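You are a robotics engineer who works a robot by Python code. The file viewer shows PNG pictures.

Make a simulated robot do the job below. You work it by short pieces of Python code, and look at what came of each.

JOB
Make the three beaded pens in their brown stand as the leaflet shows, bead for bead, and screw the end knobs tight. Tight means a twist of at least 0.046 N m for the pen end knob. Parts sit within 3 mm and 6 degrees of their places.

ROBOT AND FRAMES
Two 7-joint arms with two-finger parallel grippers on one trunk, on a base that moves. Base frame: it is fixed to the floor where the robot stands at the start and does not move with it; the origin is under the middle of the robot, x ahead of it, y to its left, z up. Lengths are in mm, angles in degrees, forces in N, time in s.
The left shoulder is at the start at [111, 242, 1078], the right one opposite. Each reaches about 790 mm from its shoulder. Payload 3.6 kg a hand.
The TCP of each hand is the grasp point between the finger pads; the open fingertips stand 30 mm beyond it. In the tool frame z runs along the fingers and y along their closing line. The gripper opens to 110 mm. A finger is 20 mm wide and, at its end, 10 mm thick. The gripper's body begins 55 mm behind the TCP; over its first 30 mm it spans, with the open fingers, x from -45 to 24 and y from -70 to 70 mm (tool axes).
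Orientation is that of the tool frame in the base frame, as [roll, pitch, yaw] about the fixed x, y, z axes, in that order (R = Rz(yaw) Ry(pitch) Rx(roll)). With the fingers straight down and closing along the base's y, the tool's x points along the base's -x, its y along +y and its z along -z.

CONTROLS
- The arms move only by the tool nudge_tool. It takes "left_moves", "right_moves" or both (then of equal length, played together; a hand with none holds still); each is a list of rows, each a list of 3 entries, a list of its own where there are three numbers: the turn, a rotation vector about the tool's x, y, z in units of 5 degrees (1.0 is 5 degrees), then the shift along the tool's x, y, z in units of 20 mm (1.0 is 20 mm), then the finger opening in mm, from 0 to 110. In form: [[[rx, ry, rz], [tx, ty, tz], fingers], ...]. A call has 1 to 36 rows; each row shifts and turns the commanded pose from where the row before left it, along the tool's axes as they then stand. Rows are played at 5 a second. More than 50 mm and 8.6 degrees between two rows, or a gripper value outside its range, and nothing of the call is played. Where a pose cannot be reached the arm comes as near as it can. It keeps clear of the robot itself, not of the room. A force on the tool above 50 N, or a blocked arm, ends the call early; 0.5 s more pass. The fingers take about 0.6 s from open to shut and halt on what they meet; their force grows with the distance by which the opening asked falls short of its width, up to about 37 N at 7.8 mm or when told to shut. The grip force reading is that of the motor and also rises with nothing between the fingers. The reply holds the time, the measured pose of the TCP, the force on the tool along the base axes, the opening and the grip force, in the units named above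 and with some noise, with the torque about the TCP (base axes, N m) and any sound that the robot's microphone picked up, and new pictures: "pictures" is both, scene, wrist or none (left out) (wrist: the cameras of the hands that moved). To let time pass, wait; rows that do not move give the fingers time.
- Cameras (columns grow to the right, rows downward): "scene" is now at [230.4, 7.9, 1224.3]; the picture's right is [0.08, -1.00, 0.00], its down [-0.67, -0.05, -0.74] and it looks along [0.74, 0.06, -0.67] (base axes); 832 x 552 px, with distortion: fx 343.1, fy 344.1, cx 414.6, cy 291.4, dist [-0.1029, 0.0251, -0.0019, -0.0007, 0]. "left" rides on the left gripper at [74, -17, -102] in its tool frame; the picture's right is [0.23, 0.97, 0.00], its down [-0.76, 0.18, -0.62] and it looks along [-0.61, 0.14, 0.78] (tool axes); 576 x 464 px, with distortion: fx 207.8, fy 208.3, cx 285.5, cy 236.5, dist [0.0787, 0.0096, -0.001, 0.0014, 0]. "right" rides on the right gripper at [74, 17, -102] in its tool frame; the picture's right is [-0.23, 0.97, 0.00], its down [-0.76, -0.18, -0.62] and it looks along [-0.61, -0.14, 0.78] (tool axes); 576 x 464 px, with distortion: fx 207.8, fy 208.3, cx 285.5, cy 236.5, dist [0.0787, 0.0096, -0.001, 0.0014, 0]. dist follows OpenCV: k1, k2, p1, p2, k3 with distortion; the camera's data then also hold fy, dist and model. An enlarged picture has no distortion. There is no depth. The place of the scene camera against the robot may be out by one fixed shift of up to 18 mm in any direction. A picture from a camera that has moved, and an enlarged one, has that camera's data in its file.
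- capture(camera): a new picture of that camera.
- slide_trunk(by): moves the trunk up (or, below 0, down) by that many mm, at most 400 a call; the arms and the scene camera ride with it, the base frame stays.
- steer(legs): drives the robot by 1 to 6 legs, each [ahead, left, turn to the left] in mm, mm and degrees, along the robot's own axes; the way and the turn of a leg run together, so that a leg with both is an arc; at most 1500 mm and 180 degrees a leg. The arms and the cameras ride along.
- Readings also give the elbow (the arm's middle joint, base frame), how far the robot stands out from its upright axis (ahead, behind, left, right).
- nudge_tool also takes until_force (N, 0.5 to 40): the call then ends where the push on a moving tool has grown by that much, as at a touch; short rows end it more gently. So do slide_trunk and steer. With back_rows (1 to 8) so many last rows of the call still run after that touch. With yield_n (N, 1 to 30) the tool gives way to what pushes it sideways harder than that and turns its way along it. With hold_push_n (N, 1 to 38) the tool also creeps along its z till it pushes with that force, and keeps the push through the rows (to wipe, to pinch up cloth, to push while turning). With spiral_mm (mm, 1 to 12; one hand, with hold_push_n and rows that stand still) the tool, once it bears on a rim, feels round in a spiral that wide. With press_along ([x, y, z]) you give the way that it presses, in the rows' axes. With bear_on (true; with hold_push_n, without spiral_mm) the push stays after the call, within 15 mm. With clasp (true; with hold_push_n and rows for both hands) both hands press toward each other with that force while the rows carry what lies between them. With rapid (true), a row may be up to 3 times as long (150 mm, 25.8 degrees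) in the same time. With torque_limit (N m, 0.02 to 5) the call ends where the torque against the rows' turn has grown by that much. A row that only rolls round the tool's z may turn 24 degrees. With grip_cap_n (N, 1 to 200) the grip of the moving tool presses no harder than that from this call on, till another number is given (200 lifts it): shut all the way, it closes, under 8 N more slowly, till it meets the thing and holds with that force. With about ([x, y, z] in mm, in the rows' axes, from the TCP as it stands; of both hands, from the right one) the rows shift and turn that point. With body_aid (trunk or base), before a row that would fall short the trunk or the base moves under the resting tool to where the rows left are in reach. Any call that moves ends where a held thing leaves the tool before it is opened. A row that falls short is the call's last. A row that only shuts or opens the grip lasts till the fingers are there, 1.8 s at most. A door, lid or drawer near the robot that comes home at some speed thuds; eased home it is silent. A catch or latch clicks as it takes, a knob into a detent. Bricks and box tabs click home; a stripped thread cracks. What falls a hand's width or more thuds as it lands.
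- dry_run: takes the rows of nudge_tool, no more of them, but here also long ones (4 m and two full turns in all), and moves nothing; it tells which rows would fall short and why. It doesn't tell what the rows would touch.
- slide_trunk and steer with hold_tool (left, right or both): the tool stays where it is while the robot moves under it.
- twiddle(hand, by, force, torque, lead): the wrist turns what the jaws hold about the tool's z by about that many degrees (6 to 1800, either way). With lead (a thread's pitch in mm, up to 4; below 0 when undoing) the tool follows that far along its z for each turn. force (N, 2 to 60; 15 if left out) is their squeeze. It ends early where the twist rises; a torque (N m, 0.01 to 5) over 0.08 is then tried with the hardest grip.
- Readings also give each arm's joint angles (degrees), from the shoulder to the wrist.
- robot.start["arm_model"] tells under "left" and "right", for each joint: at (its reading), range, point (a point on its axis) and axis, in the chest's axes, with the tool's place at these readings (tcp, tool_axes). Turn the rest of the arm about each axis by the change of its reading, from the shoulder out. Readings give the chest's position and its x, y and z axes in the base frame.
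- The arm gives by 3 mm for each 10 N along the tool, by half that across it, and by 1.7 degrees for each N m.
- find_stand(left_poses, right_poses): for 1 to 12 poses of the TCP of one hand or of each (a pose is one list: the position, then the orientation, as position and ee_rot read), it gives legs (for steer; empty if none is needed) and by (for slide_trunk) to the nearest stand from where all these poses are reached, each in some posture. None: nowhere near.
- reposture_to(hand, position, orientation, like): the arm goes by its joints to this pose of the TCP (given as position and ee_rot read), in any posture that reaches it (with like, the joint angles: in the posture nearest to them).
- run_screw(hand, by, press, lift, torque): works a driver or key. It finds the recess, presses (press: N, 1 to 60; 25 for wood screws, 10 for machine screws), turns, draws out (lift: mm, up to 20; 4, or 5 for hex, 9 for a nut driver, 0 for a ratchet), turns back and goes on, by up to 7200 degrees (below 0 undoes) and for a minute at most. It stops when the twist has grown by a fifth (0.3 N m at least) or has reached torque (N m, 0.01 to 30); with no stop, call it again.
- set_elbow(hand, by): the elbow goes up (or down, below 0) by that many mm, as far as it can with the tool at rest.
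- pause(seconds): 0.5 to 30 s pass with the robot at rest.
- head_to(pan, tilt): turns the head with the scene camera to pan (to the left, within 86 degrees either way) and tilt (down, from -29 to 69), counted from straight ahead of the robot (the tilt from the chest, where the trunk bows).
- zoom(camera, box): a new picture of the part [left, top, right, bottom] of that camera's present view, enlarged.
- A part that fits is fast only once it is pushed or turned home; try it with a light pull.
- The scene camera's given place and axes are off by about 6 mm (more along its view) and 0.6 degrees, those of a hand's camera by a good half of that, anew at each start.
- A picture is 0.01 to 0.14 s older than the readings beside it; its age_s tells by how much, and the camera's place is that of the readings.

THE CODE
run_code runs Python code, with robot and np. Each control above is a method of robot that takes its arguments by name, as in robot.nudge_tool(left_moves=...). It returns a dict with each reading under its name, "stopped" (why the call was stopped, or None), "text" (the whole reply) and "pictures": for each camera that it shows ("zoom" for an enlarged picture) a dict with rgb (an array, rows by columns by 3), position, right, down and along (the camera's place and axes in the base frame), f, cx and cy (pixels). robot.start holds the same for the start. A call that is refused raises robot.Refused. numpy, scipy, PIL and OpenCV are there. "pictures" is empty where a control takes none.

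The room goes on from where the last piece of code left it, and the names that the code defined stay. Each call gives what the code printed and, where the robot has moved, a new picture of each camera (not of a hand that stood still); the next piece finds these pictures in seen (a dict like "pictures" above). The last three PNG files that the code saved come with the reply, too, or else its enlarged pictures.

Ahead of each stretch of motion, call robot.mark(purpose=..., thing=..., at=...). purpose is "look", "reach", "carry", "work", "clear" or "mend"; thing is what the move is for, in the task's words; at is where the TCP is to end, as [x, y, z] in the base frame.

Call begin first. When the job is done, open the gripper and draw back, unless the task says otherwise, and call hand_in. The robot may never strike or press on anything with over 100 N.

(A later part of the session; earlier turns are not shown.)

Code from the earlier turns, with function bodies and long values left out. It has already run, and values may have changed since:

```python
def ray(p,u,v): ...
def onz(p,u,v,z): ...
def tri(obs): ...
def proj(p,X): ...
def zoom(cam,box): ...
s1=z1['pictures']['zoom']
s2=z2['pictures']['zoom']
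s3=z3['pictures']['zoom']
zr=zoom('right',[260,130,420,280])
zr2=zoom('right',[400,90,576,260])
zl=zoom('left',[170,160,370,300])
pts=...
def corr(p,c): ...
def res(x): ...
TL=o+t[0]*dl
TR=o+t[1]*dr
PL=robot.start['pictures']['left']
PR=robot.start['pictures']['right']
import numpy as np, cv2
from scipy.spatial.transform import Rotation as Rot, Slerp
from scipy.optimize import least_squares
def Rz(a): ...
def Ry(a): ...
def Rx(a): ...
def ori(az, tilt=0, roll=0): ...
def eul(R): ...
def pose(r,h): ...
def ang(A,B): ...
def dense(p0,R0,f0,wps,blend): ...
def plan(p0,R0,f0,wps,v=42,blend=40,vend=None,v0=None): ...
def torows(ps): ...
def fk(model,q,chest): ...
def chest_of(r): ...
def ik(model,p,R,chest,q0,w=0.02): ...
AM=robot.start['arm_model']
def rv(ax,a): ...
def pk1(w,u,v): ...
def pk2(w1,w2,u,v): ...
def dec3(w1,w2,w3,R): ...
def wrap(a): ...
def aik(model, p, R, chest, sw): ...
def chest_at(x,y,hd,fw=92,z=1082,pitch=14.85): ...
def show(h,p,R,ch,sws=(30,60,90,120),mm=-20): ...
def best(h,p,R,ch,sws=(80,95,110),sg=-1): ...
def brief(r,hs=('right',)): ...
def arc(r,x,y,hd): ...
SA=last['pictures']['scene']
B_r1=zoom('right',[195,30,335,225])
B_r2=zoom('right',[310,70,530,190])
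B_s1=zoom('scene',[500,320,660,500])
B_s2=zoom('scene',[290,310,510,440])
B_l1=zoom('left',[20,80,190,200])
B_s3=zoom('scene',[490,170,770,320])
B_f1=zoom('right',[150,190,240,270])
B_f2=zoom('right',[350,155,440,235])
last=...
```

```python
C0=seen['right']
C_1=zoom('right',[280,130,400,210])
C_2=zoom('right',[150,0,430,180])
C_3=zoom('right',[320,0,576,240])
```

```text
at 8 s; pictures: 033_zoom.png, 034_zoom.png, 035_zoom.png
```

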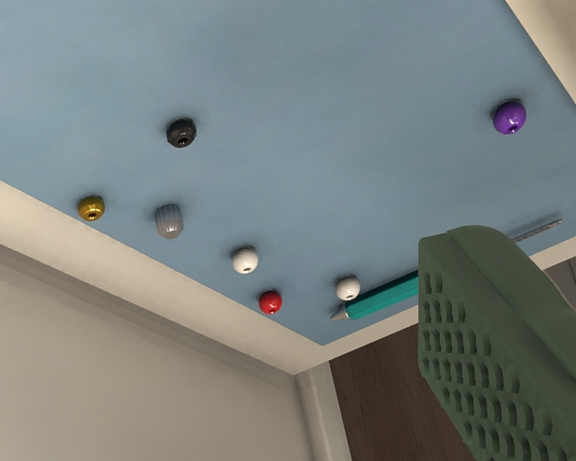

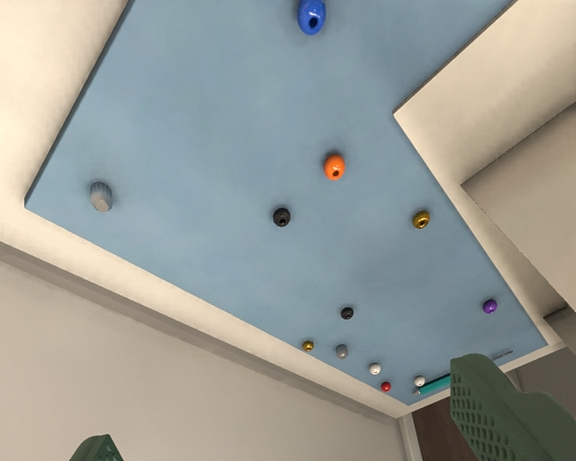

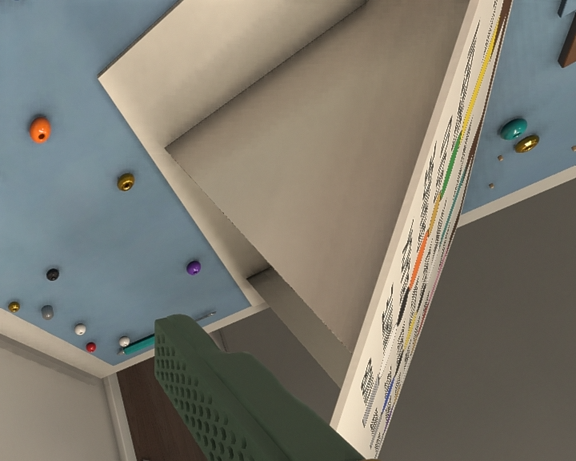

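```python
lib3=r'''
def cam(p,c):
    # correction c: shift (camera axes) and turn (camera axes, deg)
    q=dict(p); A=np.c_[p['right'],p['down'],p['along']]
    U,_,V=np.linalg.svd(A);A=U@V
    q['position']=np.array(p['position'])+A@c[:3]
    B=A@Rot.from_rotvec(np.radians(c[3:6])).as_matrix()
    q['right'],q['down'],q['along']=B.T
    return q
'''
exec(lib3)
OBS={n:list(v) for n,v in pts.items()}
def add(p,c,**k):
    for n,(u,v) in k.items(): OBS.setdefault(n,[]).append((p,u,v,c))
add(B_r1,'r',pinkb=(179.5,110.5),white=(383,181.5),black=(386,262.5),green=(243.5,363),yellow=(283,434),ytip=(307,19),yrod=(302,302),ptip=(179.5,248),prod=(204.5,440),peg6=(350.5,119),peg7=(266,114.5),peg8=(342,305.5),peg9=(273,302),hole2=(513,234),leafBR=(352,337))
add(B_r2,'r',hole2=(131,231.5),hole1=(261.5,236),hole0=(391.5,242),teal=(453,335),gold=(529,313),peg=(564,130.5),peg4=(501,241))
add(B_s1,'s',pinkb=(505,464),white=(225,304),black=(222,218),green=(428,154),yellow=(375,58),ytip=(322,505),yrod=(340,203),ptip=(517,310),prod=(493,76),peg6=(263,387),peg7=(378,426),peg8=(282,188),peg9=(380,217),hole2=(90,178),leafBR=(271,147))
add(B_s2,'s',hole0=(349,200),hole1=(513,249),hole2=(688,301),teal=(220,99),gold=(126,103),knob=(49,355),peg=(93,295),peg4=(161,194),peg5=(66,164),peg3=(43,55))
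add(B_l1,'l',white=(91,121),black=(120,230),hole2=(223,275),hole1=(393,349),peg6=(32,14),peg8=(60,259))
add(B_s3,'s',knob2=(310,299),blue=(272,418),yellow=(226,536),matBR=(346,284))
add(s3,'s',knob2=(366,62),blue=(362,143),yellow=(352,224),ptip=(471,346),prod=(426,219),matBR=(388,49),hole2=(193,331))
add(zr,'r',ptip=(149,297))
add(C_2,'r',knob2=(101,196),blue=(311,16),matBR=(25,207))
add(C_3,'r',teal=(514,129),gold=(526,144))
BEADS=['pinkb','white','green','yellow','blue','teal']
def BA(verbose=True):
    names=[n for n in OBS if len(OBS[n])>1]
    X0=np.array([tri([o[:3] for o in OBS[n]])[0] for n in names])
    def res(x):
        C={'s':x[0:6],'r':x[6:12],'l':x[12:18]}; X=x[20:].reshape(-1,3); r=[];cache={}
        for n,P in zip(names,X):
            for p,u,v,c in OBS[n]:
                if id(p) not in cache: cache[id(p)]=cam(p,C[c])
                r+=list((proj(cache[id(p)],P)-[u,v])/(p['f']/500))
            if n.startswith('peg'): r.append((P[2]-x[18])/0.3)
            if n in BEADS: r.append((P[2]-x[19])/0.3)
        r+=list(C['s']/[10,10,10,.4,.4,.4])+list(C['r']/[2,2,2,.25,.25,.25])+list(C['l']/[2,2,2,.25,.25,.25])
        return np.array(r)
    sol=least_squares(res,np.r_[np.zeros(18),810,815,X0.ravel()],loss='soft_l1',max_nfev=30)
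    x=sol.x; C={'s':x[0:6],'r':x[6:12],'l':x[12:18]}; X=dict(zip(names,x[20:].reshape(-1,3)))
    if verbose:
        print(C,x[18:20],sol.cost,len(sol.fun))
        for n in names:
            if not n.startswith('peg'): print(n,X[n])
    return C,X
CC,XX=BA()
zb=XX['green'][2]
for n,p,u,v,dz in [('orange',C_2,334,166,0),('blackB',C_2,282,216,-2),('goldB',C_2,421,219,-2),('blackC',C_1,181,132,-2),('purple',C_1,509,117,0),('goldC',C_1,91,208,-2),('knob3',C_1,169,221,0),('whiteB',C_1,245,259,0),('red',C_1,270,301,0),('whiteC',C_1,348,288,0),('ttip',C_1,330,318,0),('trod',C_1,563,220,0),('matBL',C_1,322,345,-6),('easelR',C_3,98,77,-3),('easelL',C_3,251,307,-3),('rib1',C_3,165,149,-3),('rib2',C_3,247,277,-3),('ctrBL',C_1,295,375,-12)]:
    XX[n]=onz(cam(p,CC['r']),u,v,zb+dz);print(n,XX[n])
```

```text
{'s': array([ 8.04,  7.08,  3.32,  0.46, -0.25,  0.21]), 'r': array([0.17, 1.04, 4.94, 0.1 , 0.46, 0.02]), 'l': array([ 0.87, -0.24, -5.09, -0.03, -0.  , -0.05])} [810.7  815.34] 55.683651826768596 285
pinkb [ 559.4  -162.13  815.29]
white [578.46 -50.66 815.33]
black [621.42 -41.21 813.45]
green [ 698.04 -127.16  815.34]
teal [627.46 234.42 815.37]
gold [611.24 271.66 812.9 ]
knob [500.24 223.3  814.15]
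matFR [ 517.87 -205.04  805.06]
matFL [464.47 342.57 824.03]
hole0 [579.04 141.43 853.27]
hole1 [584.36  79.87 852.98]
ytip [515.46 -99.08 814.87]
yrod [651.31 -90.46 815.72]
leafBR [671.33 -55.36 813.76]
leafBL [618.37 351.45 833.76]
yellow [752.79 -97.11 815.37]
ptip [ 628.17 -166.38  814.61]
prod [ 764.23 -155.72  816.25]
hole2 [589.34  18.49 853.22]
knob2 [1027.97 -134.65  816.36]
blue [ 873.51 -115.8   815.35]
matBR [1073.4  -162.04  810.55]
orange [905.68 -41.24 815.34]
blackB [954.83 -34.   813.34]
goldB [879.13  47.81 813.34]
blackC [978.67 104.74 813.34]
purple [866.53 213.3  815.34]
goldC [1039.09  121.82  813.34]
knob3 [1017.89  160.51  815.34]
whiteB [1009.3   229.34  815.34]
red [1022.29  289.74  815.34]
whiteC [982.92 315.79 815.34]
ttip [1006.78  346.82  815.34]
trod [867.67 343.27 815.34]
matBL [1031.69  397.77  809.34]
easelR [862.69 -41.86 812.34]
easelL [831.34 377.72 812.34]
rib1 [846.45  42.18 812.34]
rib2 [824.78 291.61 812.34]
ctrBL [1072.2   447.21  803.34]
at 8 s; pictures: none, as the robot has not moved
```

```python
def toolcam(h,p):
    s=1 if h=='right' else -1
    q={k:p[k] for k in('f','cx','cy')}
    for k in('fy','dist'):
        if k in p:q[k]=p[k]
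    r0=robot.start;P=r0['pictures'][h];tp,tR=pose(r0,h)
    q['position']=tR.T@(P['position']-tp)
    for k in('right','down','along'):q[k]=tR.T@P[k]
    return q
T1=toolcam('right',B_f1);T2=toolcam('right',B_f2);print({k:T1[k] for k in('position','right','down','along')})
tp,tR=pose(last,'right');print(tR.T@(C0['position']-tp),tR.T@C0['along'],tR.T@C0['right'])
for T,uv in[(T1,(336,103)),(T1,(403,226)),(T2,(135,97)),(T2,(135,260))]:
    print(onz(T,*uv,30), onz(cam(T,CC['r']),*uv,30))
# residuals
for n in OBS:
    if n in XX and len(OBS[n])>1:
        e=[(c,np.round((proj(cam(p,CC[c]),XX[n])-[u,v])/p['f']*np.linalg.norm(XX[n]-p['position']),1).tolist()) for p,u,v,c in OBS[n]]
        if max(np.abs(x[1]).max() for x in e)>0.8: print(n,e)
```

```text
{'position': array([  73.98,   18.  , -101.07]), 'right': array([-0.23,  0.97, -0.  ]), 'down': array([-0.76, -0.18, -0.62]), 'along': array([-0.61, -0.14,  0.78])}
[  73.75   15.77 -101.6 ] [-0.61 -0.14  0.78] [-0.23  0.97  0.  ]
[ 10.99 -56.55  30.  ] [  8.64 -54.01  30.  ]
[ -8.7  -56.59  30.  ] [-10.49 -53.96  30.  ]
[11.4  56.44 30.  ] [ 9.2  55.99 30.  ]
[-9.41 56.54 30.  ] [-11.14  56.18  30.  ]
pinkb [('s', [-0.2, -1.9]), ('r', [0.0, -0.3]), ('r', [0.1, -0.3]), ('s', [0.5, -0.4])]
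white [('s', [0.3, -1.2]), ('r', [0.0, 0.1]), ('r', [0.2, 0.1]), ('s', [-0.0, 0.6]), ('l', [0.1, -0.2])]
teal [('s', [1.1, 0.3]), ('r', [0.3, -1.2]), ('l', [0.0, 0.8]), ('r', [-0.8, 0.5]), ('s', [-1.0, 1.9]), ('r', [0.1, 0.5])]
gold [('s', [1.0, 0.3]), ('r', [0.5, -0.3]), ('l', [0.4, 0.2]), ('r', [-1.1, 1.1]), ('s', [-0.8, 1.6]), ('r', [0.6, 0.4])]
knob [('s', [1.8, -0.2]), ('r', [0.2, 0.2]), ('l', [0.4, 0.3]), ('s', [-0.4, 1.6])]
matFL [('s', [-3.4, -1.2]), ('l', [-1.6, -0.6])]
hole0 [('s', [0.7, -0.4]), ('r', [0.5, -1.9]), ('l', [-0.2, 0.6]), ('r', [-0.3, 0.6]), ('s', [-0.2, 1.5])]
hole1 [('s', [1.0, -0.8]), ('r', [0.5, -0.8]), ('l', [0.6, 0.6]), ('r', [-0.1, 0.9]), ('s', [-0.2, 1.2]), ('l', [-0.2, -0.9])]
ytip [('s', [0.4, -1.5]), ('r', [-0.8, -0.7]), ('r', [0.1, 0.0]), ('s', [-0.4, -0.3])]
yrod [('s', [0.0, -1.0]), ('r', [-0.1, -0.7]), ('r', [0.0, 0.2]), ('s', [0.0, 0.1])]
leafBR [('s', [0.2, -1.5]), ('r', [0.0, -0.6]), ('r', [-0.0, 0.3]), ('s', [-0.2, 0.5])]
leafBL [('s', [-5.2, -1.1]), ('l', [-1.6, -0.7])]
peg [('s', [1.4, -0.7]), ('r', [0.5, -1.1]), ('l', [-0.1, -0.1]), ('r', [-0.3, 1.3]), ('s', [-0.6, 1.7])]
peg3 [('s', [1.6, -0.4]), ('l', [0.6, 0.4]), ('s', [-0.4, 1.1])]
peg4 [('s', [0.8, -0.5]), ('r', [0.4, -1.6]), ('l', [0.5, -0.3]), ('r', [-1.2, 1.4]), ('s', [-0.4, 1.4])]
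peg5 [('s', [1.0, -0.9]), ('r', [0.1, -0.2]), ('l', [0.1, 0.6]), ('s', [-0.5, 1.0])]
peg6 [('s', [0.1, -1.6]), ('r', [0.3, -0.5]), ('r', [0.2, -0.0]), ('s', [0.3, 0.1]), ('l', [-0.4, 0.2])]
peg7 [('s', [0.2, -1.9]), ('r', [0.2, -0.3]), ('r', [0.2, -0.1]), ('s', [0.6, 0.1])]
peg8 [('s', [0.1, -1.4]), ('r', [0.2, -0.6]), ('r', [-0.2, 0.1]), ('s', [0.0, 0.2]), ('l', [0.1, -0.1])]
peg9 [('s', [-0.1, -1.2]), ('r', [0.2, -0.5]), ('r', [-0.3, -0.0]), ('s', [-0.0, -0.0])]
ptip [('r', [0.0, -0.1]), ('s', [-0.7, 0.6]), ('s', [-0.5, -2.0]), ('r', [-0.9, 0.3])]
prod [('r', [-0.3, -0.1]), ('s', [-0.1, 0.3]), ('s', [-1.0, -0.7])]
hole2 [('r', [0.3, 0.8]), ('r', [0.0, -0.0]), ('s', [-0.4, 0.9]), ('s', [0.0, 1.0]), ('l', [-0.1, -0.1]), ('s', [0.6, -0.9])]
knob2 [('s', [0.2, 1.4]), ('s', [0.7, 1.1]), ('r', [0.0, 0.3])]
at 8 s; pictures: none, as the robot has not moved
```

```python
for i in range(5):
    r=robot.capture(camera='right'); P=r['pictures']['right']
    print(list(r.keys()) if i==0 else '',P['position'],P['along'],r.get('right_position'),r.get('right_ee_rot'))
print(r['text'])
print(C_1['position'],C_2['position'],C_3['position'],C0['position'])
print(s1['position'],s2['position'],B_s1['position'],B_s2['position'],SA['position'],seen['scene']['position'])
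print(B_r1['position'],B_r2['position'],B_f1['position'])
print(fk(AM['right'],last['right_joint angles'],chest_of(last))[0],last['right_position'],last['chest position'],last['robot x, y, heading'])
```

```text
['stopped', 'text', 'taken', 'pictures'] [ 818.5 -273.7 1089.3] [ 0.58  0.78 -0.24] None None
 [ 818.5 -273.7 1089.3] [ 0.58  0.78 -0.24] None None
 [ 818.5 -273.7 1089.3] [ 0.58  0.78 -0.24] None None
 [ 818.5 -273.7 1089.3] [ 0.58  0.78 -0.24] None None
 [ 818.5 -273.7 1089.3] [ 0.58  0.78 -0.24] None None
taken
[ 818.5 -273.7 1089.3] [ 818.5 -273.7 1089.3] [ 818.5 -273.7 1089.3] [ 818.5 -273.7 1089.3]
[ 230.4    7.9 1224.3] [ 230.4    7.9 1224.3] [ 343.1   -7.8 1224.5] [ 343.1   -7.8 1224.5] [ 343.1   -7.8 1224.5] [ 343.    -7.9 1225.2]
[ 528.7  -83.7 1160.2] [ 528.7  -83.7 1160.2] [ 528.7  -83.7 1160.2]
[ 889.62 -175.63 1055.68] [889.4, -174.7, 1054.9] [216.3, -62.0, 1083.8] [129.4, -91.7, 19.9]
at 8 s; pictures: none, as the robot has not moved
```

```python
lib4=r'''
def look_at(h):
    s=1 if h=='right' else -1
    pos=np.array([74,17*s,-102.]);al=np.array([-0.6062,-0.1417*s,0.7826]);al/=np.linalg.norm(al)
    rt=np.array([-0.2275*s,0.9738,0]);rt-=al*(rt@al);rt/=np.linalg.norm(rt)
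    return pos,np.c_[rt,np.cross(al,rt),al]
def tool_of(P,h):
    A=np.c_[P['right'],P['down'],P['along']];U,_,V=np.linalg.svd(A);A=U@V
    pos,B=look_at(h);R=A@B.T
    return np.array(P['position'])-R@pos,R
def toolcam(h,p):
    q={k:p[k] for k in('f','cx','cy','fy','dist') if k in p}
    q['position'],B=look_at(h);q['right'],q['down'],q['along']=B.T
    return q
'''
exec(lib4)
for P,r,h in[(PR,robot.start,'right'),(PL,robot.start,'left'),(C0,last,'right')]:
    p,R=tool_of(P,h);print(p,eul(R),r[h+'_position'],r[h+'_ee_rot'])
FING=[('r',toolcam('right',B_f1),(336,103),(1,-1)),('r',toolcam('right',B_f1),(403,226),(-1,-1)),('r',toolcam('right',B_f2),(135,97),(1,1)),('r',toolcam('right',B_f2),(135,260),(-1,1))]
for p in(s1,s2,s3,zr,zr2,zl):p['st']=0
STAND=1
def ccam(p,c,C):
    q=cam(p,C[c])
    if c=='s': q['position']=q['position']+C['sw']
    st=p.get('st',1)
    if st!=1 and ('b%d'%st) in C:
        b=C['b%d'%st];R=Rz(b[2]);o=np.array([600,50,0.])
        q['position']=o+R@(q['position']-o)+[b[0],b[1],0]
        for k in('right','down','along'):q[k]=R@q[k]
    return q
for n in('matFL','leafBL','matFR'):OBS.pop(n,None)
def BA(verbose=True,stands=(0,),sb=1.5):
    names=[n for n in OBS if len(OBS[n])>1]
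    X0=np.array([tri([o[:3] for o in OBS[n]])[0] for n in names]);k=24+3*len(stands)
    def unp(x):
        C={'s':x[0:6],'r':x[6:12],'l':x[12:18],'sw':x[18:21]}
        for i,s in enumerate(stands):C['b%d'%s]=x[24+3*i:27+3*i]
        return C
    def res(x):
        C=unp(x); X=x[k:].reshape(-1,3); r=[];cache={}
        for n,P in zip(names,X):
            for p,u,v,c in OBS[n]:
                if id(p) not in cache: cache[id(p)]=ccam(p,c,C)
                r+=list((proj(cache[id(p)],P)-[u,v])/(p['f']/600)*(0.6 if c=='s' else 1))
            if n.startswith('peg'): r.append((P[2]-x[21])/0.3)
            if n in BEADS: r.append((P[2]-x[22])/0.3)
        for c,T,uv,(a,b) in FING:
            r+=list((onz(cam(T,C[c]),*uv,30)[:2]-[10*a,(55+x[23])*b])/0.3)
        r.append((x[23]-0.3)/0.5)
        r+=list(C['s']/[4,4,6,.4,.4,.4])+list(C['sw']/8)+list(C['r']/[2,2,3,.25,.25,.25])+list(C['l']/[2,2,3,.25,.25,.25])
        for s in stands:r+=list(C['b%d'%s]/[sb,sb,sb/10])
        return np.array(r)
    sol=least_squares(res,np.r_[np.zeros(21),810,815,0,np.zeros(k-24),X0.ravel()],loss='soft_l1',max_nfev=20)
    x=sol.x; C=unp(x); X=dict(zip(names,x[k:].reshape(-1,3)))
    if verbose:
        for a_,b_ in C.items():print(a_,b_)
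        print(x[21:24],sol.cost,len(sol.fun))
        print('; '.join('%s %s'%(n,np.round(X[n],1)) for n in names if not n.startswith('peg')))
    return C,X
CC,X_=BA();XX.update(X_)
q=ccam(B_r1,'r',CC);zz=XX['ytip'][2]
t0=onz(q,307,19,zz)
print([round(np.linalg.norm(onz(q,u,v,zz)-t0),1) for u,v in[(306,50),(304,193),(304,200),(302,302)]],np.linalg.norm(onz(q,292,120,zz)-onz(q,318.5,120,zz)))
q=ccam(B_r2,'r',CC);zz=XX['hole2'][2]
print([onz(q,u,v,zz)-XX['hole2'] for u,v in[(132,211),(149,222),(146,243),(129,252),(112,242),(115,221)]])
```

```text
[ 453.2  -144.21 1057.  ] [-179.99   -0.   -180.  ] [453.0, -145.2, 1057.8] [-180.0, -0.1, -180.0]
[ 381.46  210.58 1069.4 ] [-179.86    0.11 -179.9 ] [382.2, 210.5, 1070.5] [-179.9, 0.0, -179.9]
[ 890.74 -174.93 1054.74] [-179.83   38.1  -118.05] [889.4, -174.7, 1054.9] [-179.8, 38.1, -118.0]
s [ 0.43 -0.26  4.83  0.14 -0.42  0.05]
r [-0.11 -0.07  4.61  0.    0.48  0.06]
l [ 0.85 -0.46 -5.91 -0.06  0.03 -0.  ]
sw [-1.37 -9.71 -3.32]
b0 [-0.73 -0.12  0.13]
[811.03 814.75   0.25] 29.518738379229276 288
pinkb [ 559.1 -162.4  814.7]; white [578.  -51.  814.8]; black [620.7 -41.4 813.6]; green [ 697.8 -127.1  814.7]; teal [626.9 235.  814.7]; gold [610.6 272.7 811.9]; knob [498.6 222.7 814.3]; hole0 [578.3 141.3 853.2]; hole1 [583.5  79.6 853. ]; ytip [515.  -99.2 815.5]; yrod [650.8 -90.5 815.7]; leafBR [671.5 -55.2 812.5]; yellow [752.3 -96.8 814.7]; ptip [ 627.5 -166.1  815. ]; prod [ 763.2 -155.2  816.8]; hole2 [588.7  18.2 853.2]; knob2 [1030.2 -133.1  812.5]; blue [ 873.1 -116.2  814.8]; matBR [1076.9 -160.5  805.9]
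[np.float64(11.5), np.float64(74.2), np.float64(77.7), np.float64(135.9)] 13.97343797451493
[array([-8.34, -2.32,  0.  ]), array([-4.87,  6.94,  0.  ]), array([ 4.02,  8.66, -0.  ]), array([8.85, 2.03, 0.  ]), array([ 5.55, -7.31,  0.  ]), array([-3.35, -8.71,  0.  ])]
at 8 s; pictures: none, as the robot has not moved
```

```python
lib5=r'''
GAP={'left':110.,'right':110.}
def now(h):
    P=robot.capture(camera=h)['pictures'][h]; return tool_of(P,h)
def mkrows(h,wps,v=42,blend=40,vend=None,v0=None):
    p0,R0=now(h)
    ps=plan(p0,R0,GAP[h],wps,v=v,blend=blend,vend=vend,v0=v0)
    return torows(ps),ps
def go(h,wps,v=42,blend=40,vend=None,v0=None,dry=False,tail=(),quiet=False,**kw):
    global last
    rows,ps=mkrows(h,wps,v,blend,vend,v0)
    rows=rows+[[[0,0,0],[0,0,0],float(f)] for f in tail]
    d=robot.dry_run(**{h+'_moves':rows[:36]})
    bad='fall short' in d['text'] and 'no row' not in d['text'].lower()
    if dry or bad:
        print(len(rows),'rows;',d['text'])
        if bad and not dry: raise RuntimeError('dry run')
        return ps
    for i in range(0,len(rows),36):
        last=robot.nudge_tool(**{h+'_moves':rows[i:i+36]},pictures='none',**kw)
        if last['stopped']: break
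    GAP[h]=rows[-1][2]
    p,R=now(h)
    if not quiet:
        brief(last,(h,)); print('  true',p,'err',p-np.array(wps[-1][0]),'%.2f deg'%ang(R,wps[-1][1]))
    return last
def grip(h,f,n=1,**kw):
    global last
    last=robot.nudge_tool(**{h+'_moves':[[[0,0,0],[0,0,0],float(f)]]*n},pictures='none',**kw);GAP[h]=f
    print('grip: gap',last[h+'_finger_gap'],'force',last[h+'_grip_force'],'F',last[h+'_force'],last['stopped'],last.get('sound',''))
    return last
def zat(c,X,half):
    P=robot.capture(camera=c)['pictures'][c];P['st']=STAND
    u,v=proj(ccam(P,c[0],CC),X);H,W=P['rgb'].shape[:2]
    hw=half*W/H;u=np.clip(u,hw,W-hw);v=np.clip(v,half,H-half)
    z=zoom(c,[u-hw,v-half,u+hw,v+half]);z['st']=STAND;return z
'''
exec(lib5)
pt=XX['ptip'];pd=XX['prod']-pt;pd[2]=0;pd/=np.linalg.norm(pd);paz=np.degrees(np.arctan2(pd[1],pd[0]))
Tg=pt+pd*74.5;Tg[2]=841;print(Tg,paz)
pre=Tg+[0,0,40]
ps=go('right',[(pre+[45,-12,65],ori(paz+12,-5),40),(pre,ori(paz,-28),24)],dry=True)
ps=go('right',[(pre+[45,-12,65],ori(paz+12,-5),40),(pre,ori(paz,-28),24),(Tg,ori(paz,-34),24)],dry=True)
```

```text
[ 701.73 -160.17  841.  ] 4.588453664616443
13 rows; every row is in reach
14 rows; every row is in reach
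at 8 s; pictures: scene
```

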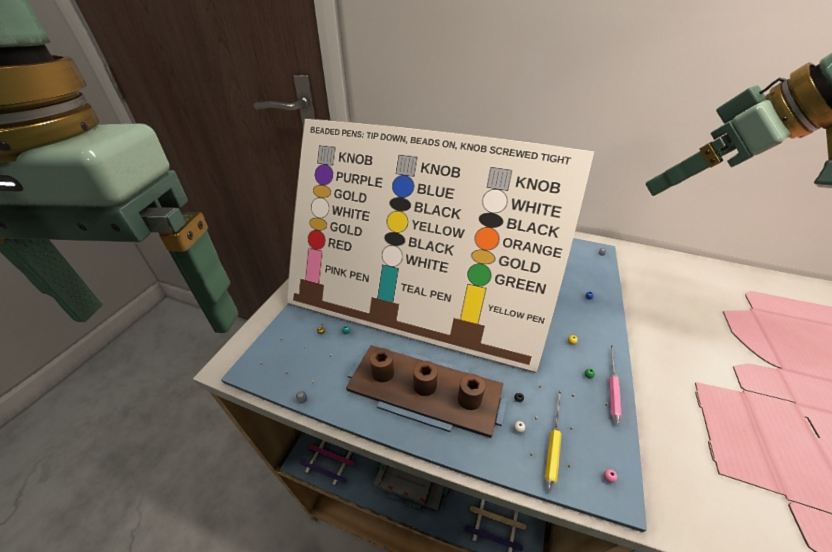

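```python
robot.mark(purpose='reach',thing='pink pen',at=Tg.tolist())
pre=Tg+[0,0,30]
go('right',[(pre+[45,-12,75],ori(paz+12,-5),40),(pre,ori(paz,-31),24)])
D1=zat('right',pt+pd*55,75)
D2=zat('right',XX['green'],39)
D3=zat('scene',pt+pd*60+[0,0,10],50)
```

```text
t=11.1 stop=None
 right p=[700.6, -159.8, 872.7] rot=[180.0, -31.1, -175.4] F=[-0.1, -0.9, -0.3] T=[-0.01, 0.04, 0.0] gap=24.1 gf=0.1
   q=[115.9, 39.5, -116.9, 78.7, 164.2, -114.2, 85.3] E=[616.4, -365.6, 1119.2]
  true [ 700.88 -159.63  872.68] err [-0.85  0.54  1.68] 0.25 deg
at 11 s; pictures: scene, right, 051_zoom.png, 053_zoom.png, 055_zoom.png
```

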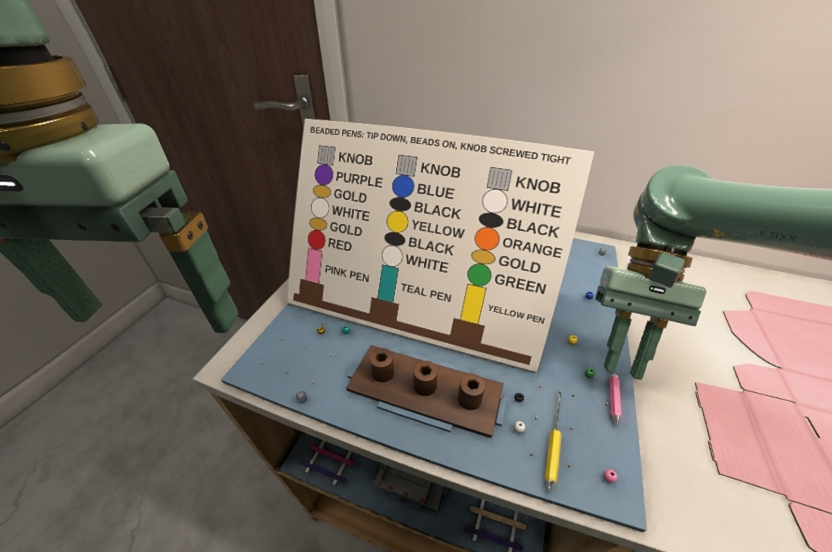

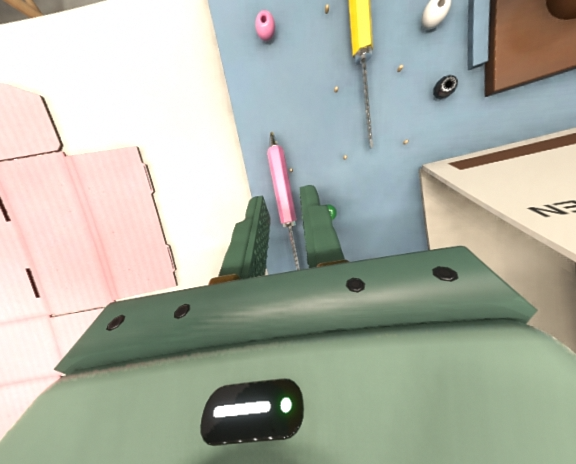

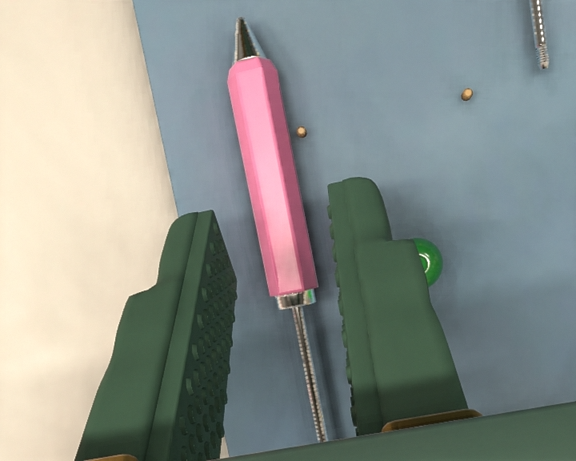

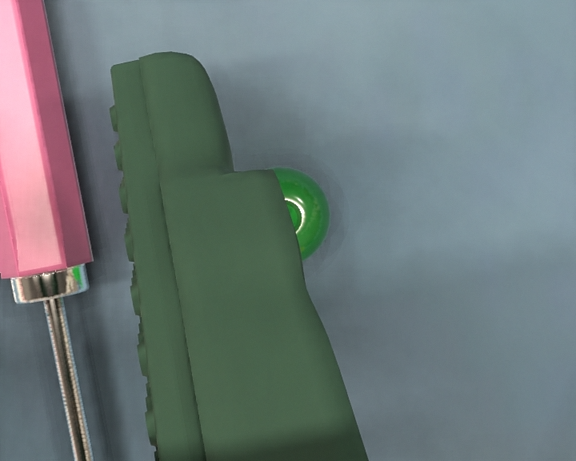

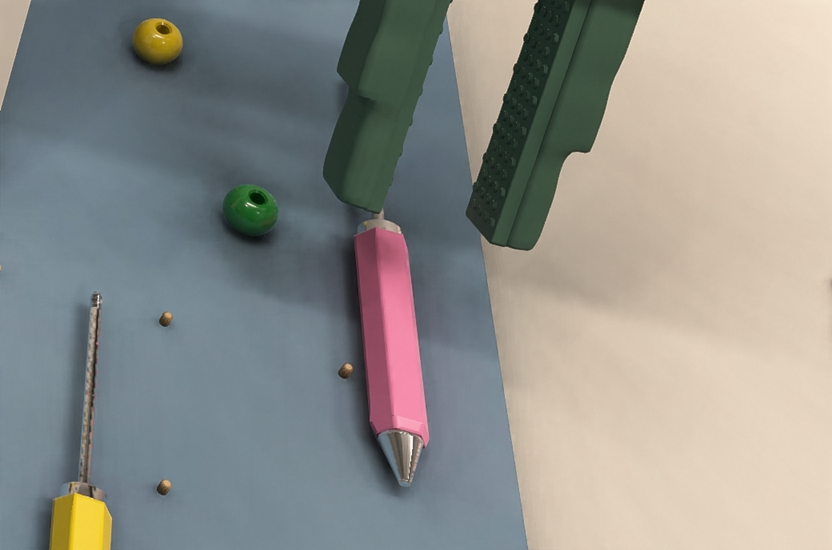

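```python
add(D1,'r',ptip=(240.5,17),peg9=(467,94),yrod=(544,69),pegA=(301.5,132))
add(D3,'s',ptip=(404,486),peg9=(166,319),yrod=(97,294),pegA=(346,370),green=(250.5,209.5),yellow=(158,41))
add(B_r1,'r',pegA=(203,299))
T=cam(toolcam('right',D1),CC['r'])
print([onz(T,*uv,30) for uv in[(329,184),(213,210),(237,283)]])
CC,X_=BA();XX.update(X_)
q=ccam(D1,'r',CC)
for uv in[(240.5,17),(252,60),(293,293),(296,305),(322,440),(270,296),(316,288)]:print(onz(q,*uv,815.3))
```

```text
[array([ 9.92, 12.97, 30.  ]), array([  9.64, -12.75,  30.  ]), array([ -9.92, -12.75,  30.  ])]
s [ 0.19 -0.49  3.84  0.06 -0.33  0.12]
r [0.56 0.48 2.22 0.07 0.25 0.09]
l [ 1.8  -0.14 -6.48 -0.04 -0.11  0.09]
sw [-1.64 -9.49 -2.37]
b0 [-1.04 -0.26  0.11]
[811.8  815.21   1.13] 48.782311898828546 311
pinkb [ 557.8 -163.3  815.2]; white [577.  -51.5 815.3]; black [619.8 -42.  814.2]; green [ 697.1 -128.3  815.2]; teal [626.7 234.8 815.1]; gold [610.5 272.6 812. ]; knob [498.1 222.8 814.9]; hole0 [577.7 141.1 854. ]; hole1 [582.7  79.3 853.8]; ytip [513.5 -99.7 816.5]; yrod [650.7 -91.6 815. ]; leafBR [671.5 -55.9 811.7]; yellow [751.4 -98.  815.8]; ptip [ 626.2 -167.6  815.8]; prod [ 762.9 -156.8  817.1]; hole2 [587.8  17.9 854. ]; knob2 [1030.1 -135.   811.6]; blue [ 871.9 -117.8  815.2]; matBR [1077.1 -162.6  804.8]
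[ 625.95 -167.91  815.3 ]
[ 637.23 -166.23  815.3 ]
[ 700.42 -162.64  815.3 ]
[ 703.85 -162.2   815.3 ]
[ 743.18 -159.32  815.3 ]
[ 700.53 -169.18  815.3 ]
[ 699.76 -156.1   815.3 ]
at 11 s; pictures: none, as the robot has not moved
```

```python
pt=np.array([626.0,-167.7,815.3]);paz=4.2;pd=Rz(paz)@[1,0,0]
Tg=pt+pd*74.5;Tg[2]=840.7
robot.mark(purpose='reach',thing='pink pen',at=Tg.tolist())
go('right',[(Tg,ori(paz,-34),24)],v=14,vend=4)
D4=zat('right',pt+pd*50,75)
D5=zat('scene',pt+pd*60+[0,0,5],46)
q=ccam(D4,'r',CC)
```

```text
t=12.2 stop=None
 right p=[700.6, -163.9, 839.3] rot=[-179.8, -33.8, -175.6] F=[1.8, -0.3, -0.5] T=[-0.02, 0.02, -0.01] gap=24.1 gf=0.1
   q=[111.2, 38.2, -116.9, 75.1, 163.4, -113.5, 82.5] E=[618.8, -356.5, 1098.1]
  true [ 700.95 -162.76  839.63] err [ 0.65 -0.52 -1.07] 0.44 deg
at 12 s; pictures: scene, right, 062_zoom.png, 064_zoom.png
```

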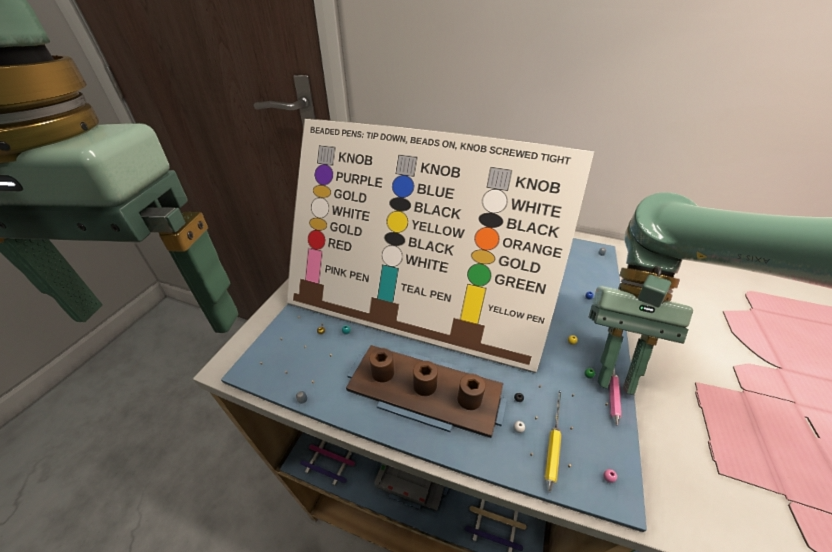

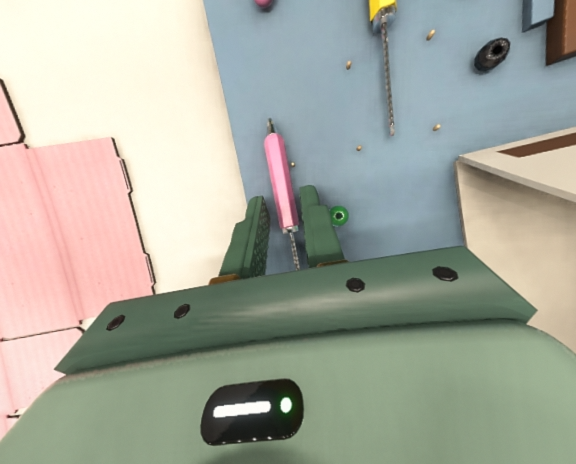

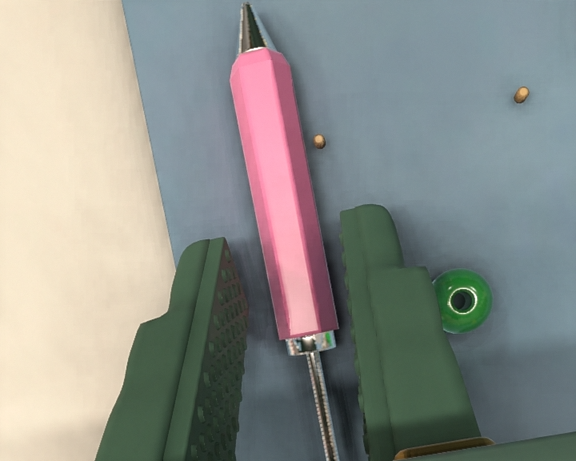

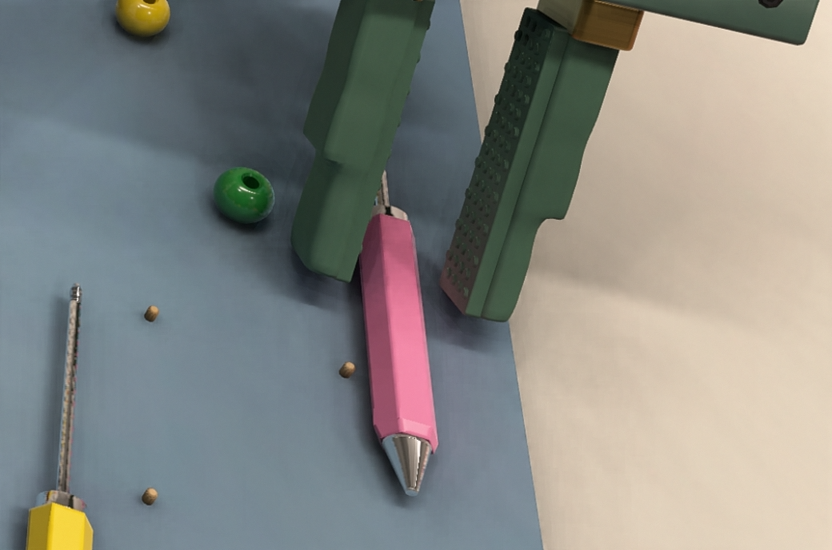

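```python
q1=ccam(D1,'r',CC);q4=ccam(D4,'r',CC);s5=ccam(D5,'s',CC)
tp,tR=now('right')
for n,a,b,c in[('tip',(240.5,17),(247,3),(412,495)),('pegA',(301.5,132),(319,142),(347,369)),('peg9',(467,94),(521,95),(151,313))]:
    print(n,tri([(q1,*a),(q4,*b)]),tri([(q4,*b),(s5,*c)]))
print('green',tri([(q4,460,300),(s5,244,195)]))
print('corner near',tri([(q4,225,238),(s5,464,314)]),tp+tR@[10,-12.85,30])
print('corner far',tri([(q4,249,308),(s5,441,288)]),tp+tR@[-10,-12.85,30])
for uv in[(247,3),(309,334),(312,352),(333,460)]: print(tR.T@(onz(q4,*uv,815.3)-tp))
```

```text
tip (array([ 622.67, -168.97,  806.06]), [0.19, 0.19]) (array([ 626.57, -167.89,  814.76]), [0.39, 0.39])
pegA (array([ 654.66, -156.17,  798.85]), [0.12, 0.12]) (array([ 657.58, -155.39,  810.76]), [0.1, 0.1])
peg9 (array([ 651.83, -108.89,  803.11]), [0.28, 0.28]) (array([ 654.01, -110.44,  810.64]), [0.05, 0.05])
green (array([ 696.75, -128.16,  815.5 ]), [0.22, 0.22])
corner near (array([ 677.47, -177.59,  820.86]), [0.16, 0.16]) [ 677.06 -177.59  820.28]
corner far (array([ 693.02, -176.81,  809.13]), [0.52, 0.52]) [ 693.65 -176.32  809.17]
[48.16  1.24 61.41]
[-13.31   0.87  20.37]
[-16.77   0.76  18.06]
[-37.9    0.81   3.95]
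at 12 s; pictures: none, as the robot has not moved
```

```python
print(D3['position'],D5['position'],D3['along'],D5['along'], robot.capture(camera='left')['pictures']['left']['position'],B_l1['position'])
np.set_printoptions(precision=4);print(D3['along'],D5['along'],SA['along']);np.set_printoptions(precision=2)
print(fk(AM['right'],last['right_joint angles'],chest_of(last))[0],last['chest position'])
grip('right',0,grip_cap_n=25)
D6=zat('right',pt+pd*50,80)
D7=zat('scene',pt+pd*60+[0,0,5],46)
print(now('right')[0])
```

```text
[ 343.    -7.8 1225.2] [ 343.    -8.  1225.2] [ 0.68  0.31 -0.67] [ 0.68  0.31 -0.67] [ 354.2  193.7 1171.6] [ 353.9  193.7 1171.8]
[ 0.6765  0.3065 -0.6696] [ 0.6766  0.3066 -0.6695] [ 0.6767  0.307  -0.6692]
[ 699.86 -163.52  841.12] [216.3, -62.1, 1083.8]
grip: gap 12.6 force 19.9 F [0.3, -0.9, 0.2] None 
[ 700.61 -161.98  840.72]
at 13 s; pictures: scene, right, 070_zoom.png, 072_zoom.png
```

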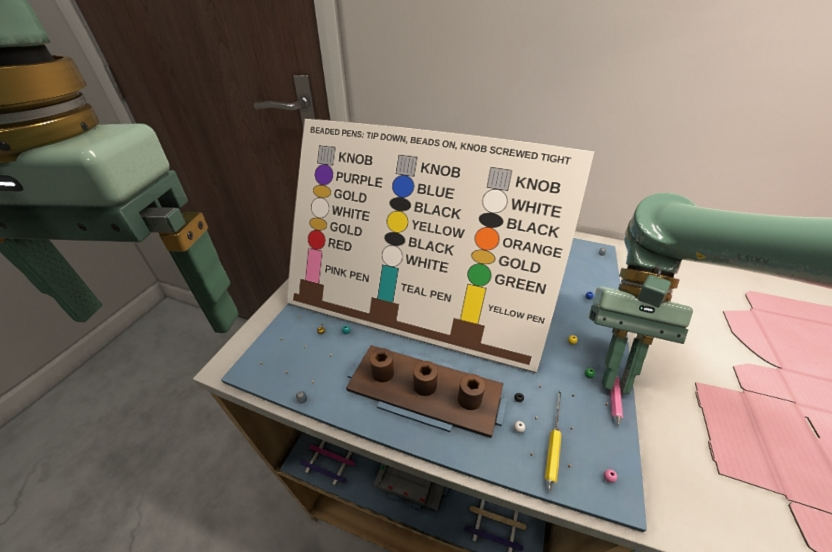

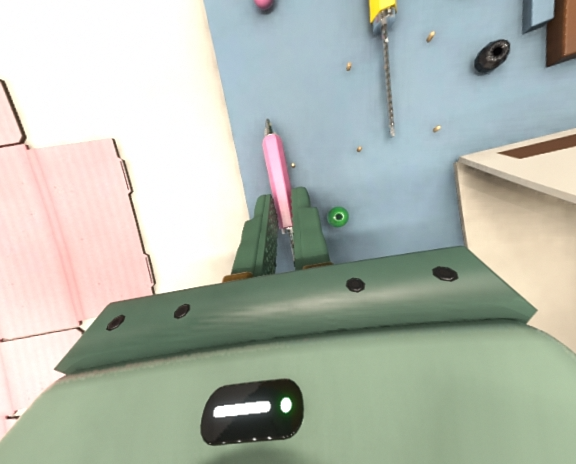

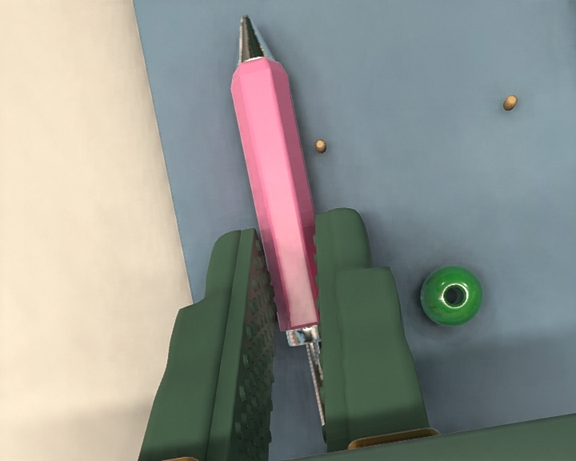

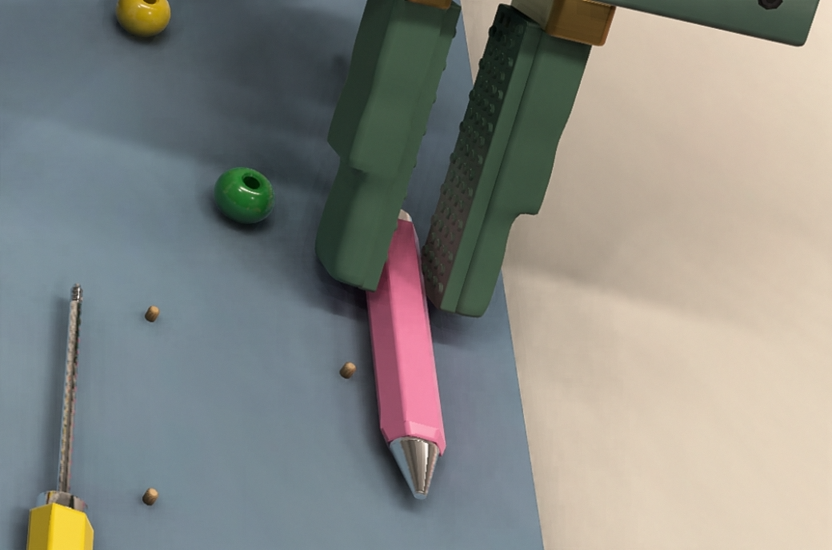

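```python
q6=ccam(D6,'r',CC);print(onz(q6,451,296,815.2),onz(q4,460,300,815.2),onz(q6,321,146,811),onz(q4,319,142,811),onz(q1,301.5,132,811))
lib6=r'''
TH=4.6
RT=Rz(TH);OT=np.array([582.9,79.4,0.])
def toT(P): return (np.array(P)-OT)@RT
def frT(P): return np.array(P)@RT.T+OT
def dbox(P,c,hs,R=np.eye(3)):
    d=np.abs((P-np.array(c))@R)-np.array(hs);return np.linalg.norm(np.maximum(d,0),axis=-1)+np.minimum(d.max(-1),0)
PENS=[]
def obst(P):
    T=toT(P);o={}
    o['leaf']=dbox(T,(77+75+2,69,811+132),(4,212,153),Ry(29.6))
    o['rib']=np.minimum(dbox(T,(205,-57,915),(52,3,105)),dbox(T,(205,193,915),(52,3,105)))
    o['wall']=515-T[...,0]
    o['table']=dbox(T,(200,-300,400),(305,630,409))
    o['stand']=dbox(T,(0,0,831),(17,79,23))
    for y in PENS:o['pen%d'%y]=dbox(T,(0,y,885),(7,7,75))
    return o
def handpts(h,gap):
    s=1 if h=='right' else -1;P=[]
    for x in(-10,10):
        for z,t in((30,10),(10,11),(5,17),(-25,20),(-50,24)):
            for sg in(1,-1):P+=[(x,sg*gap/2,z),(x,sg*(gap/2+t),z)]
    for x in(-45,-10,24):
        for y in(-70,-35,0,35,70):
            for z in(-55,-85,-110):P.append((x,y,z))
    pos,B=look_at(h)
    for a in(-20,20):
        for b in(-20,20):
            for c in(0,-40):P.append(pos+B@[a,b,c])
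    return np.array(P,float)
def clear(h,ps,extra=None,ch=None,sw=None,sg=-1,skip=()):
    out={}
    for i,(p,R,f) in enumerate(ps):
        items=[('hand',p+handpts(h,f)@R.T,0),('wrist',np.array([p-R[:,2]*d for d in(130,160,190,215)]),48)]
        if extra is not None: items.append(('load',p+np.array(extra)@R.T,0))
        if ch is not None:
            s=[s for s in aik(AM[h],p,R,ch,sw) if np.sign(s[0][5])==sg]
            if not s: out[('reach','')]=(-99,i);continue
            q,m,E,W=max(s,key=lambda s:s[1]);S=ch[0]+ch[1]@np.array(AM[h]['point'][1])
            if m<out.get(('joint',''),(999,))[0]:out[('joint','')]=(round(float(m)),i)
            items.append(('arm',np.r_[np.linspace(W,E,10),np.linspace(E,S,10)],55))
        for n,P,r in items:
            for k,d in obst(P).items():
                if k in skip:continue
                d=float(d.min()-r)
                if d<out.get((n,k),(999,))[0]:out[(n,k)]=(round(d,1),i)
    return {'-'.join(k):v for k,v in sorted(out.items(),key=lambda kv:kv[1][0]) if v[0]<60}
'''
exec(lib6)
print(toT([XX['leafBR'],XX['easelR'],XX['easelL'],XX['rib1'],XX['rib2'],XX['ctrBL'],TL,TR,XX['hole0'],XX['hole2'],[455,392,802],[497,-183,802]]))
tp,tR=now('right')
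tipT=tR.T@(onz(q6,245,16,815.3)-tp);endT=tR.T@(onz(q6,305,343,815.3)-tp)
uT=(endT-tipT)/np.linalg.norm(endT-tipT);print(tipT,endT,uT,np.degrees(np.arctan2(-uT[2],-uT[0])))
penpts=np.array([tipT+uT*s for s in np.linspace(0,136,8)])
Ri=ori(94.6,56);print(Ri@uT)
H0=np.array([578,141.2,853.6])
Tpre=H0+[0,0,12]-Ri@tipT;print(Tpre)
wps=[(tp+[0,0,25],ori(4.2,-30),0),((665,-150,935),ori(25,0),0),((600,0,965),ori(80,45),0),(Tpre+[0,-10,15],Ri,0),(Tpre,Ri,0)]
ps=go('right',wps,dry=True)
print(clear('right',ps[1:],penpts,chest_of(last),110))
```

```text
[ 697.24 -127.34  815.2 ] [ 696.84 -127.93  815.2 ] [ 657.44 -154.4   811.  ] [ 657.67 -155.28  811.  ] [ 656.82 -155.51  811.  ]
[[  77.49 -142.02  811.72]
 [ 269.16 -143.31  812.34]
 [ 271.57  277.44  812.34]
 [ 259.71  -58.24  812.34]
 [ 258.12  192.12  812.34]
 [ 517.22  327.38  803.34]
 [ 227.04  276.26 1073.82]
 [ 226.93 -143.53 1074.71]
 [  -0.26   61.89  853.98]
 [  -0.02  -61.66  854.04]
 [-102.42  321.85  802.  ]
 [-106.67 -254.67  802.  ]]
[47.86 -0.7  62.79] [-17.51  -1.44  18.87] [-0.83 -0.01 -0.56] 33.89680921807866
[0.01 0.   1.  ]
[579.33 115.94 940.39]
19 rows; every row is in reach
{'joint-': (2, 0), 'load-stand': (11.6, 18), 'hand-table': (19.4, 0), 'load-table': (21.1, 0), 'hand-leaf': (25.9, 2), 'arm-leaf': (52.1, 1), 'load-leaf': (56.3, 7), 'wrist-leaf': (58.7, 1), 'hand-stand': (59.7, 18)}
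at 13 s; pictures: scene
```

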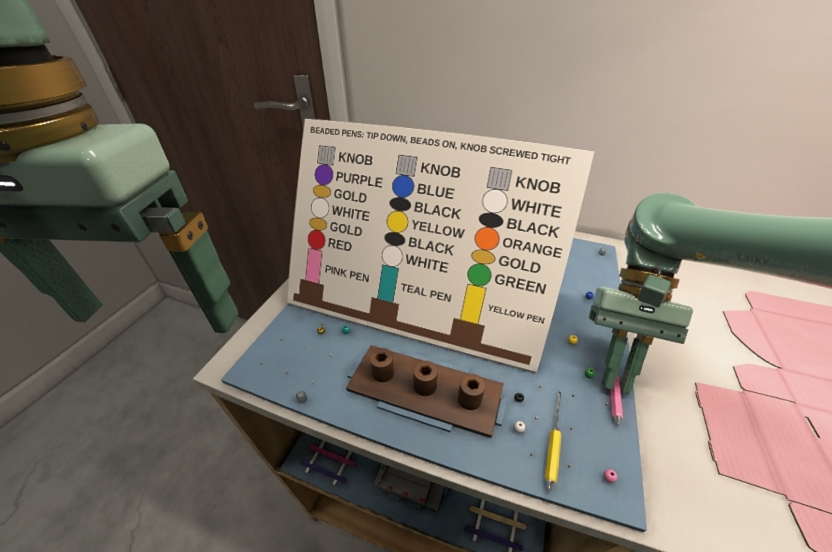

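```python
wps=[(tp+[-3,-3,25],ori(4.2,-30),0),((650,-160,935),ori(25,0),0),((590,0,965),ori(80,45),0),(Tpre+[0,-10,15],Ri,0),(Tpre,Ri,0)]
robot.mark(purpose='carry',thing='pink pen',at=(Tpre-[0,0,45]).tolist())
go('right',wps)
E1=zat('right',H0+[0,0,25],60)
E2=zat('scene',H0+[0,0,50],60)
E3=zat('left',H0+[0,0,40],50)
```

```text
t=17.6 stop=None
 right p=[579.3, 114.3, 942.3] rot=[179.9, 56.0, -85.7] F=[-0.2, -0.3, -0.8] T=[-0.01, 0.0, 0.0] gap=12.6 gf=20.0
   q=[93.8, 33.6, -83.4, 116.5, 83.8, -45.4, 24.0] E=[623.7, -329.5, 1030.8]
  true [579.99 114.66 940.92] err [ 0.66 -1.27  0.53] 0.26 deg
at 18 s; pictures: scene, right, 084_zoom.png, 086_zoom.png, 088_zoom.png
```

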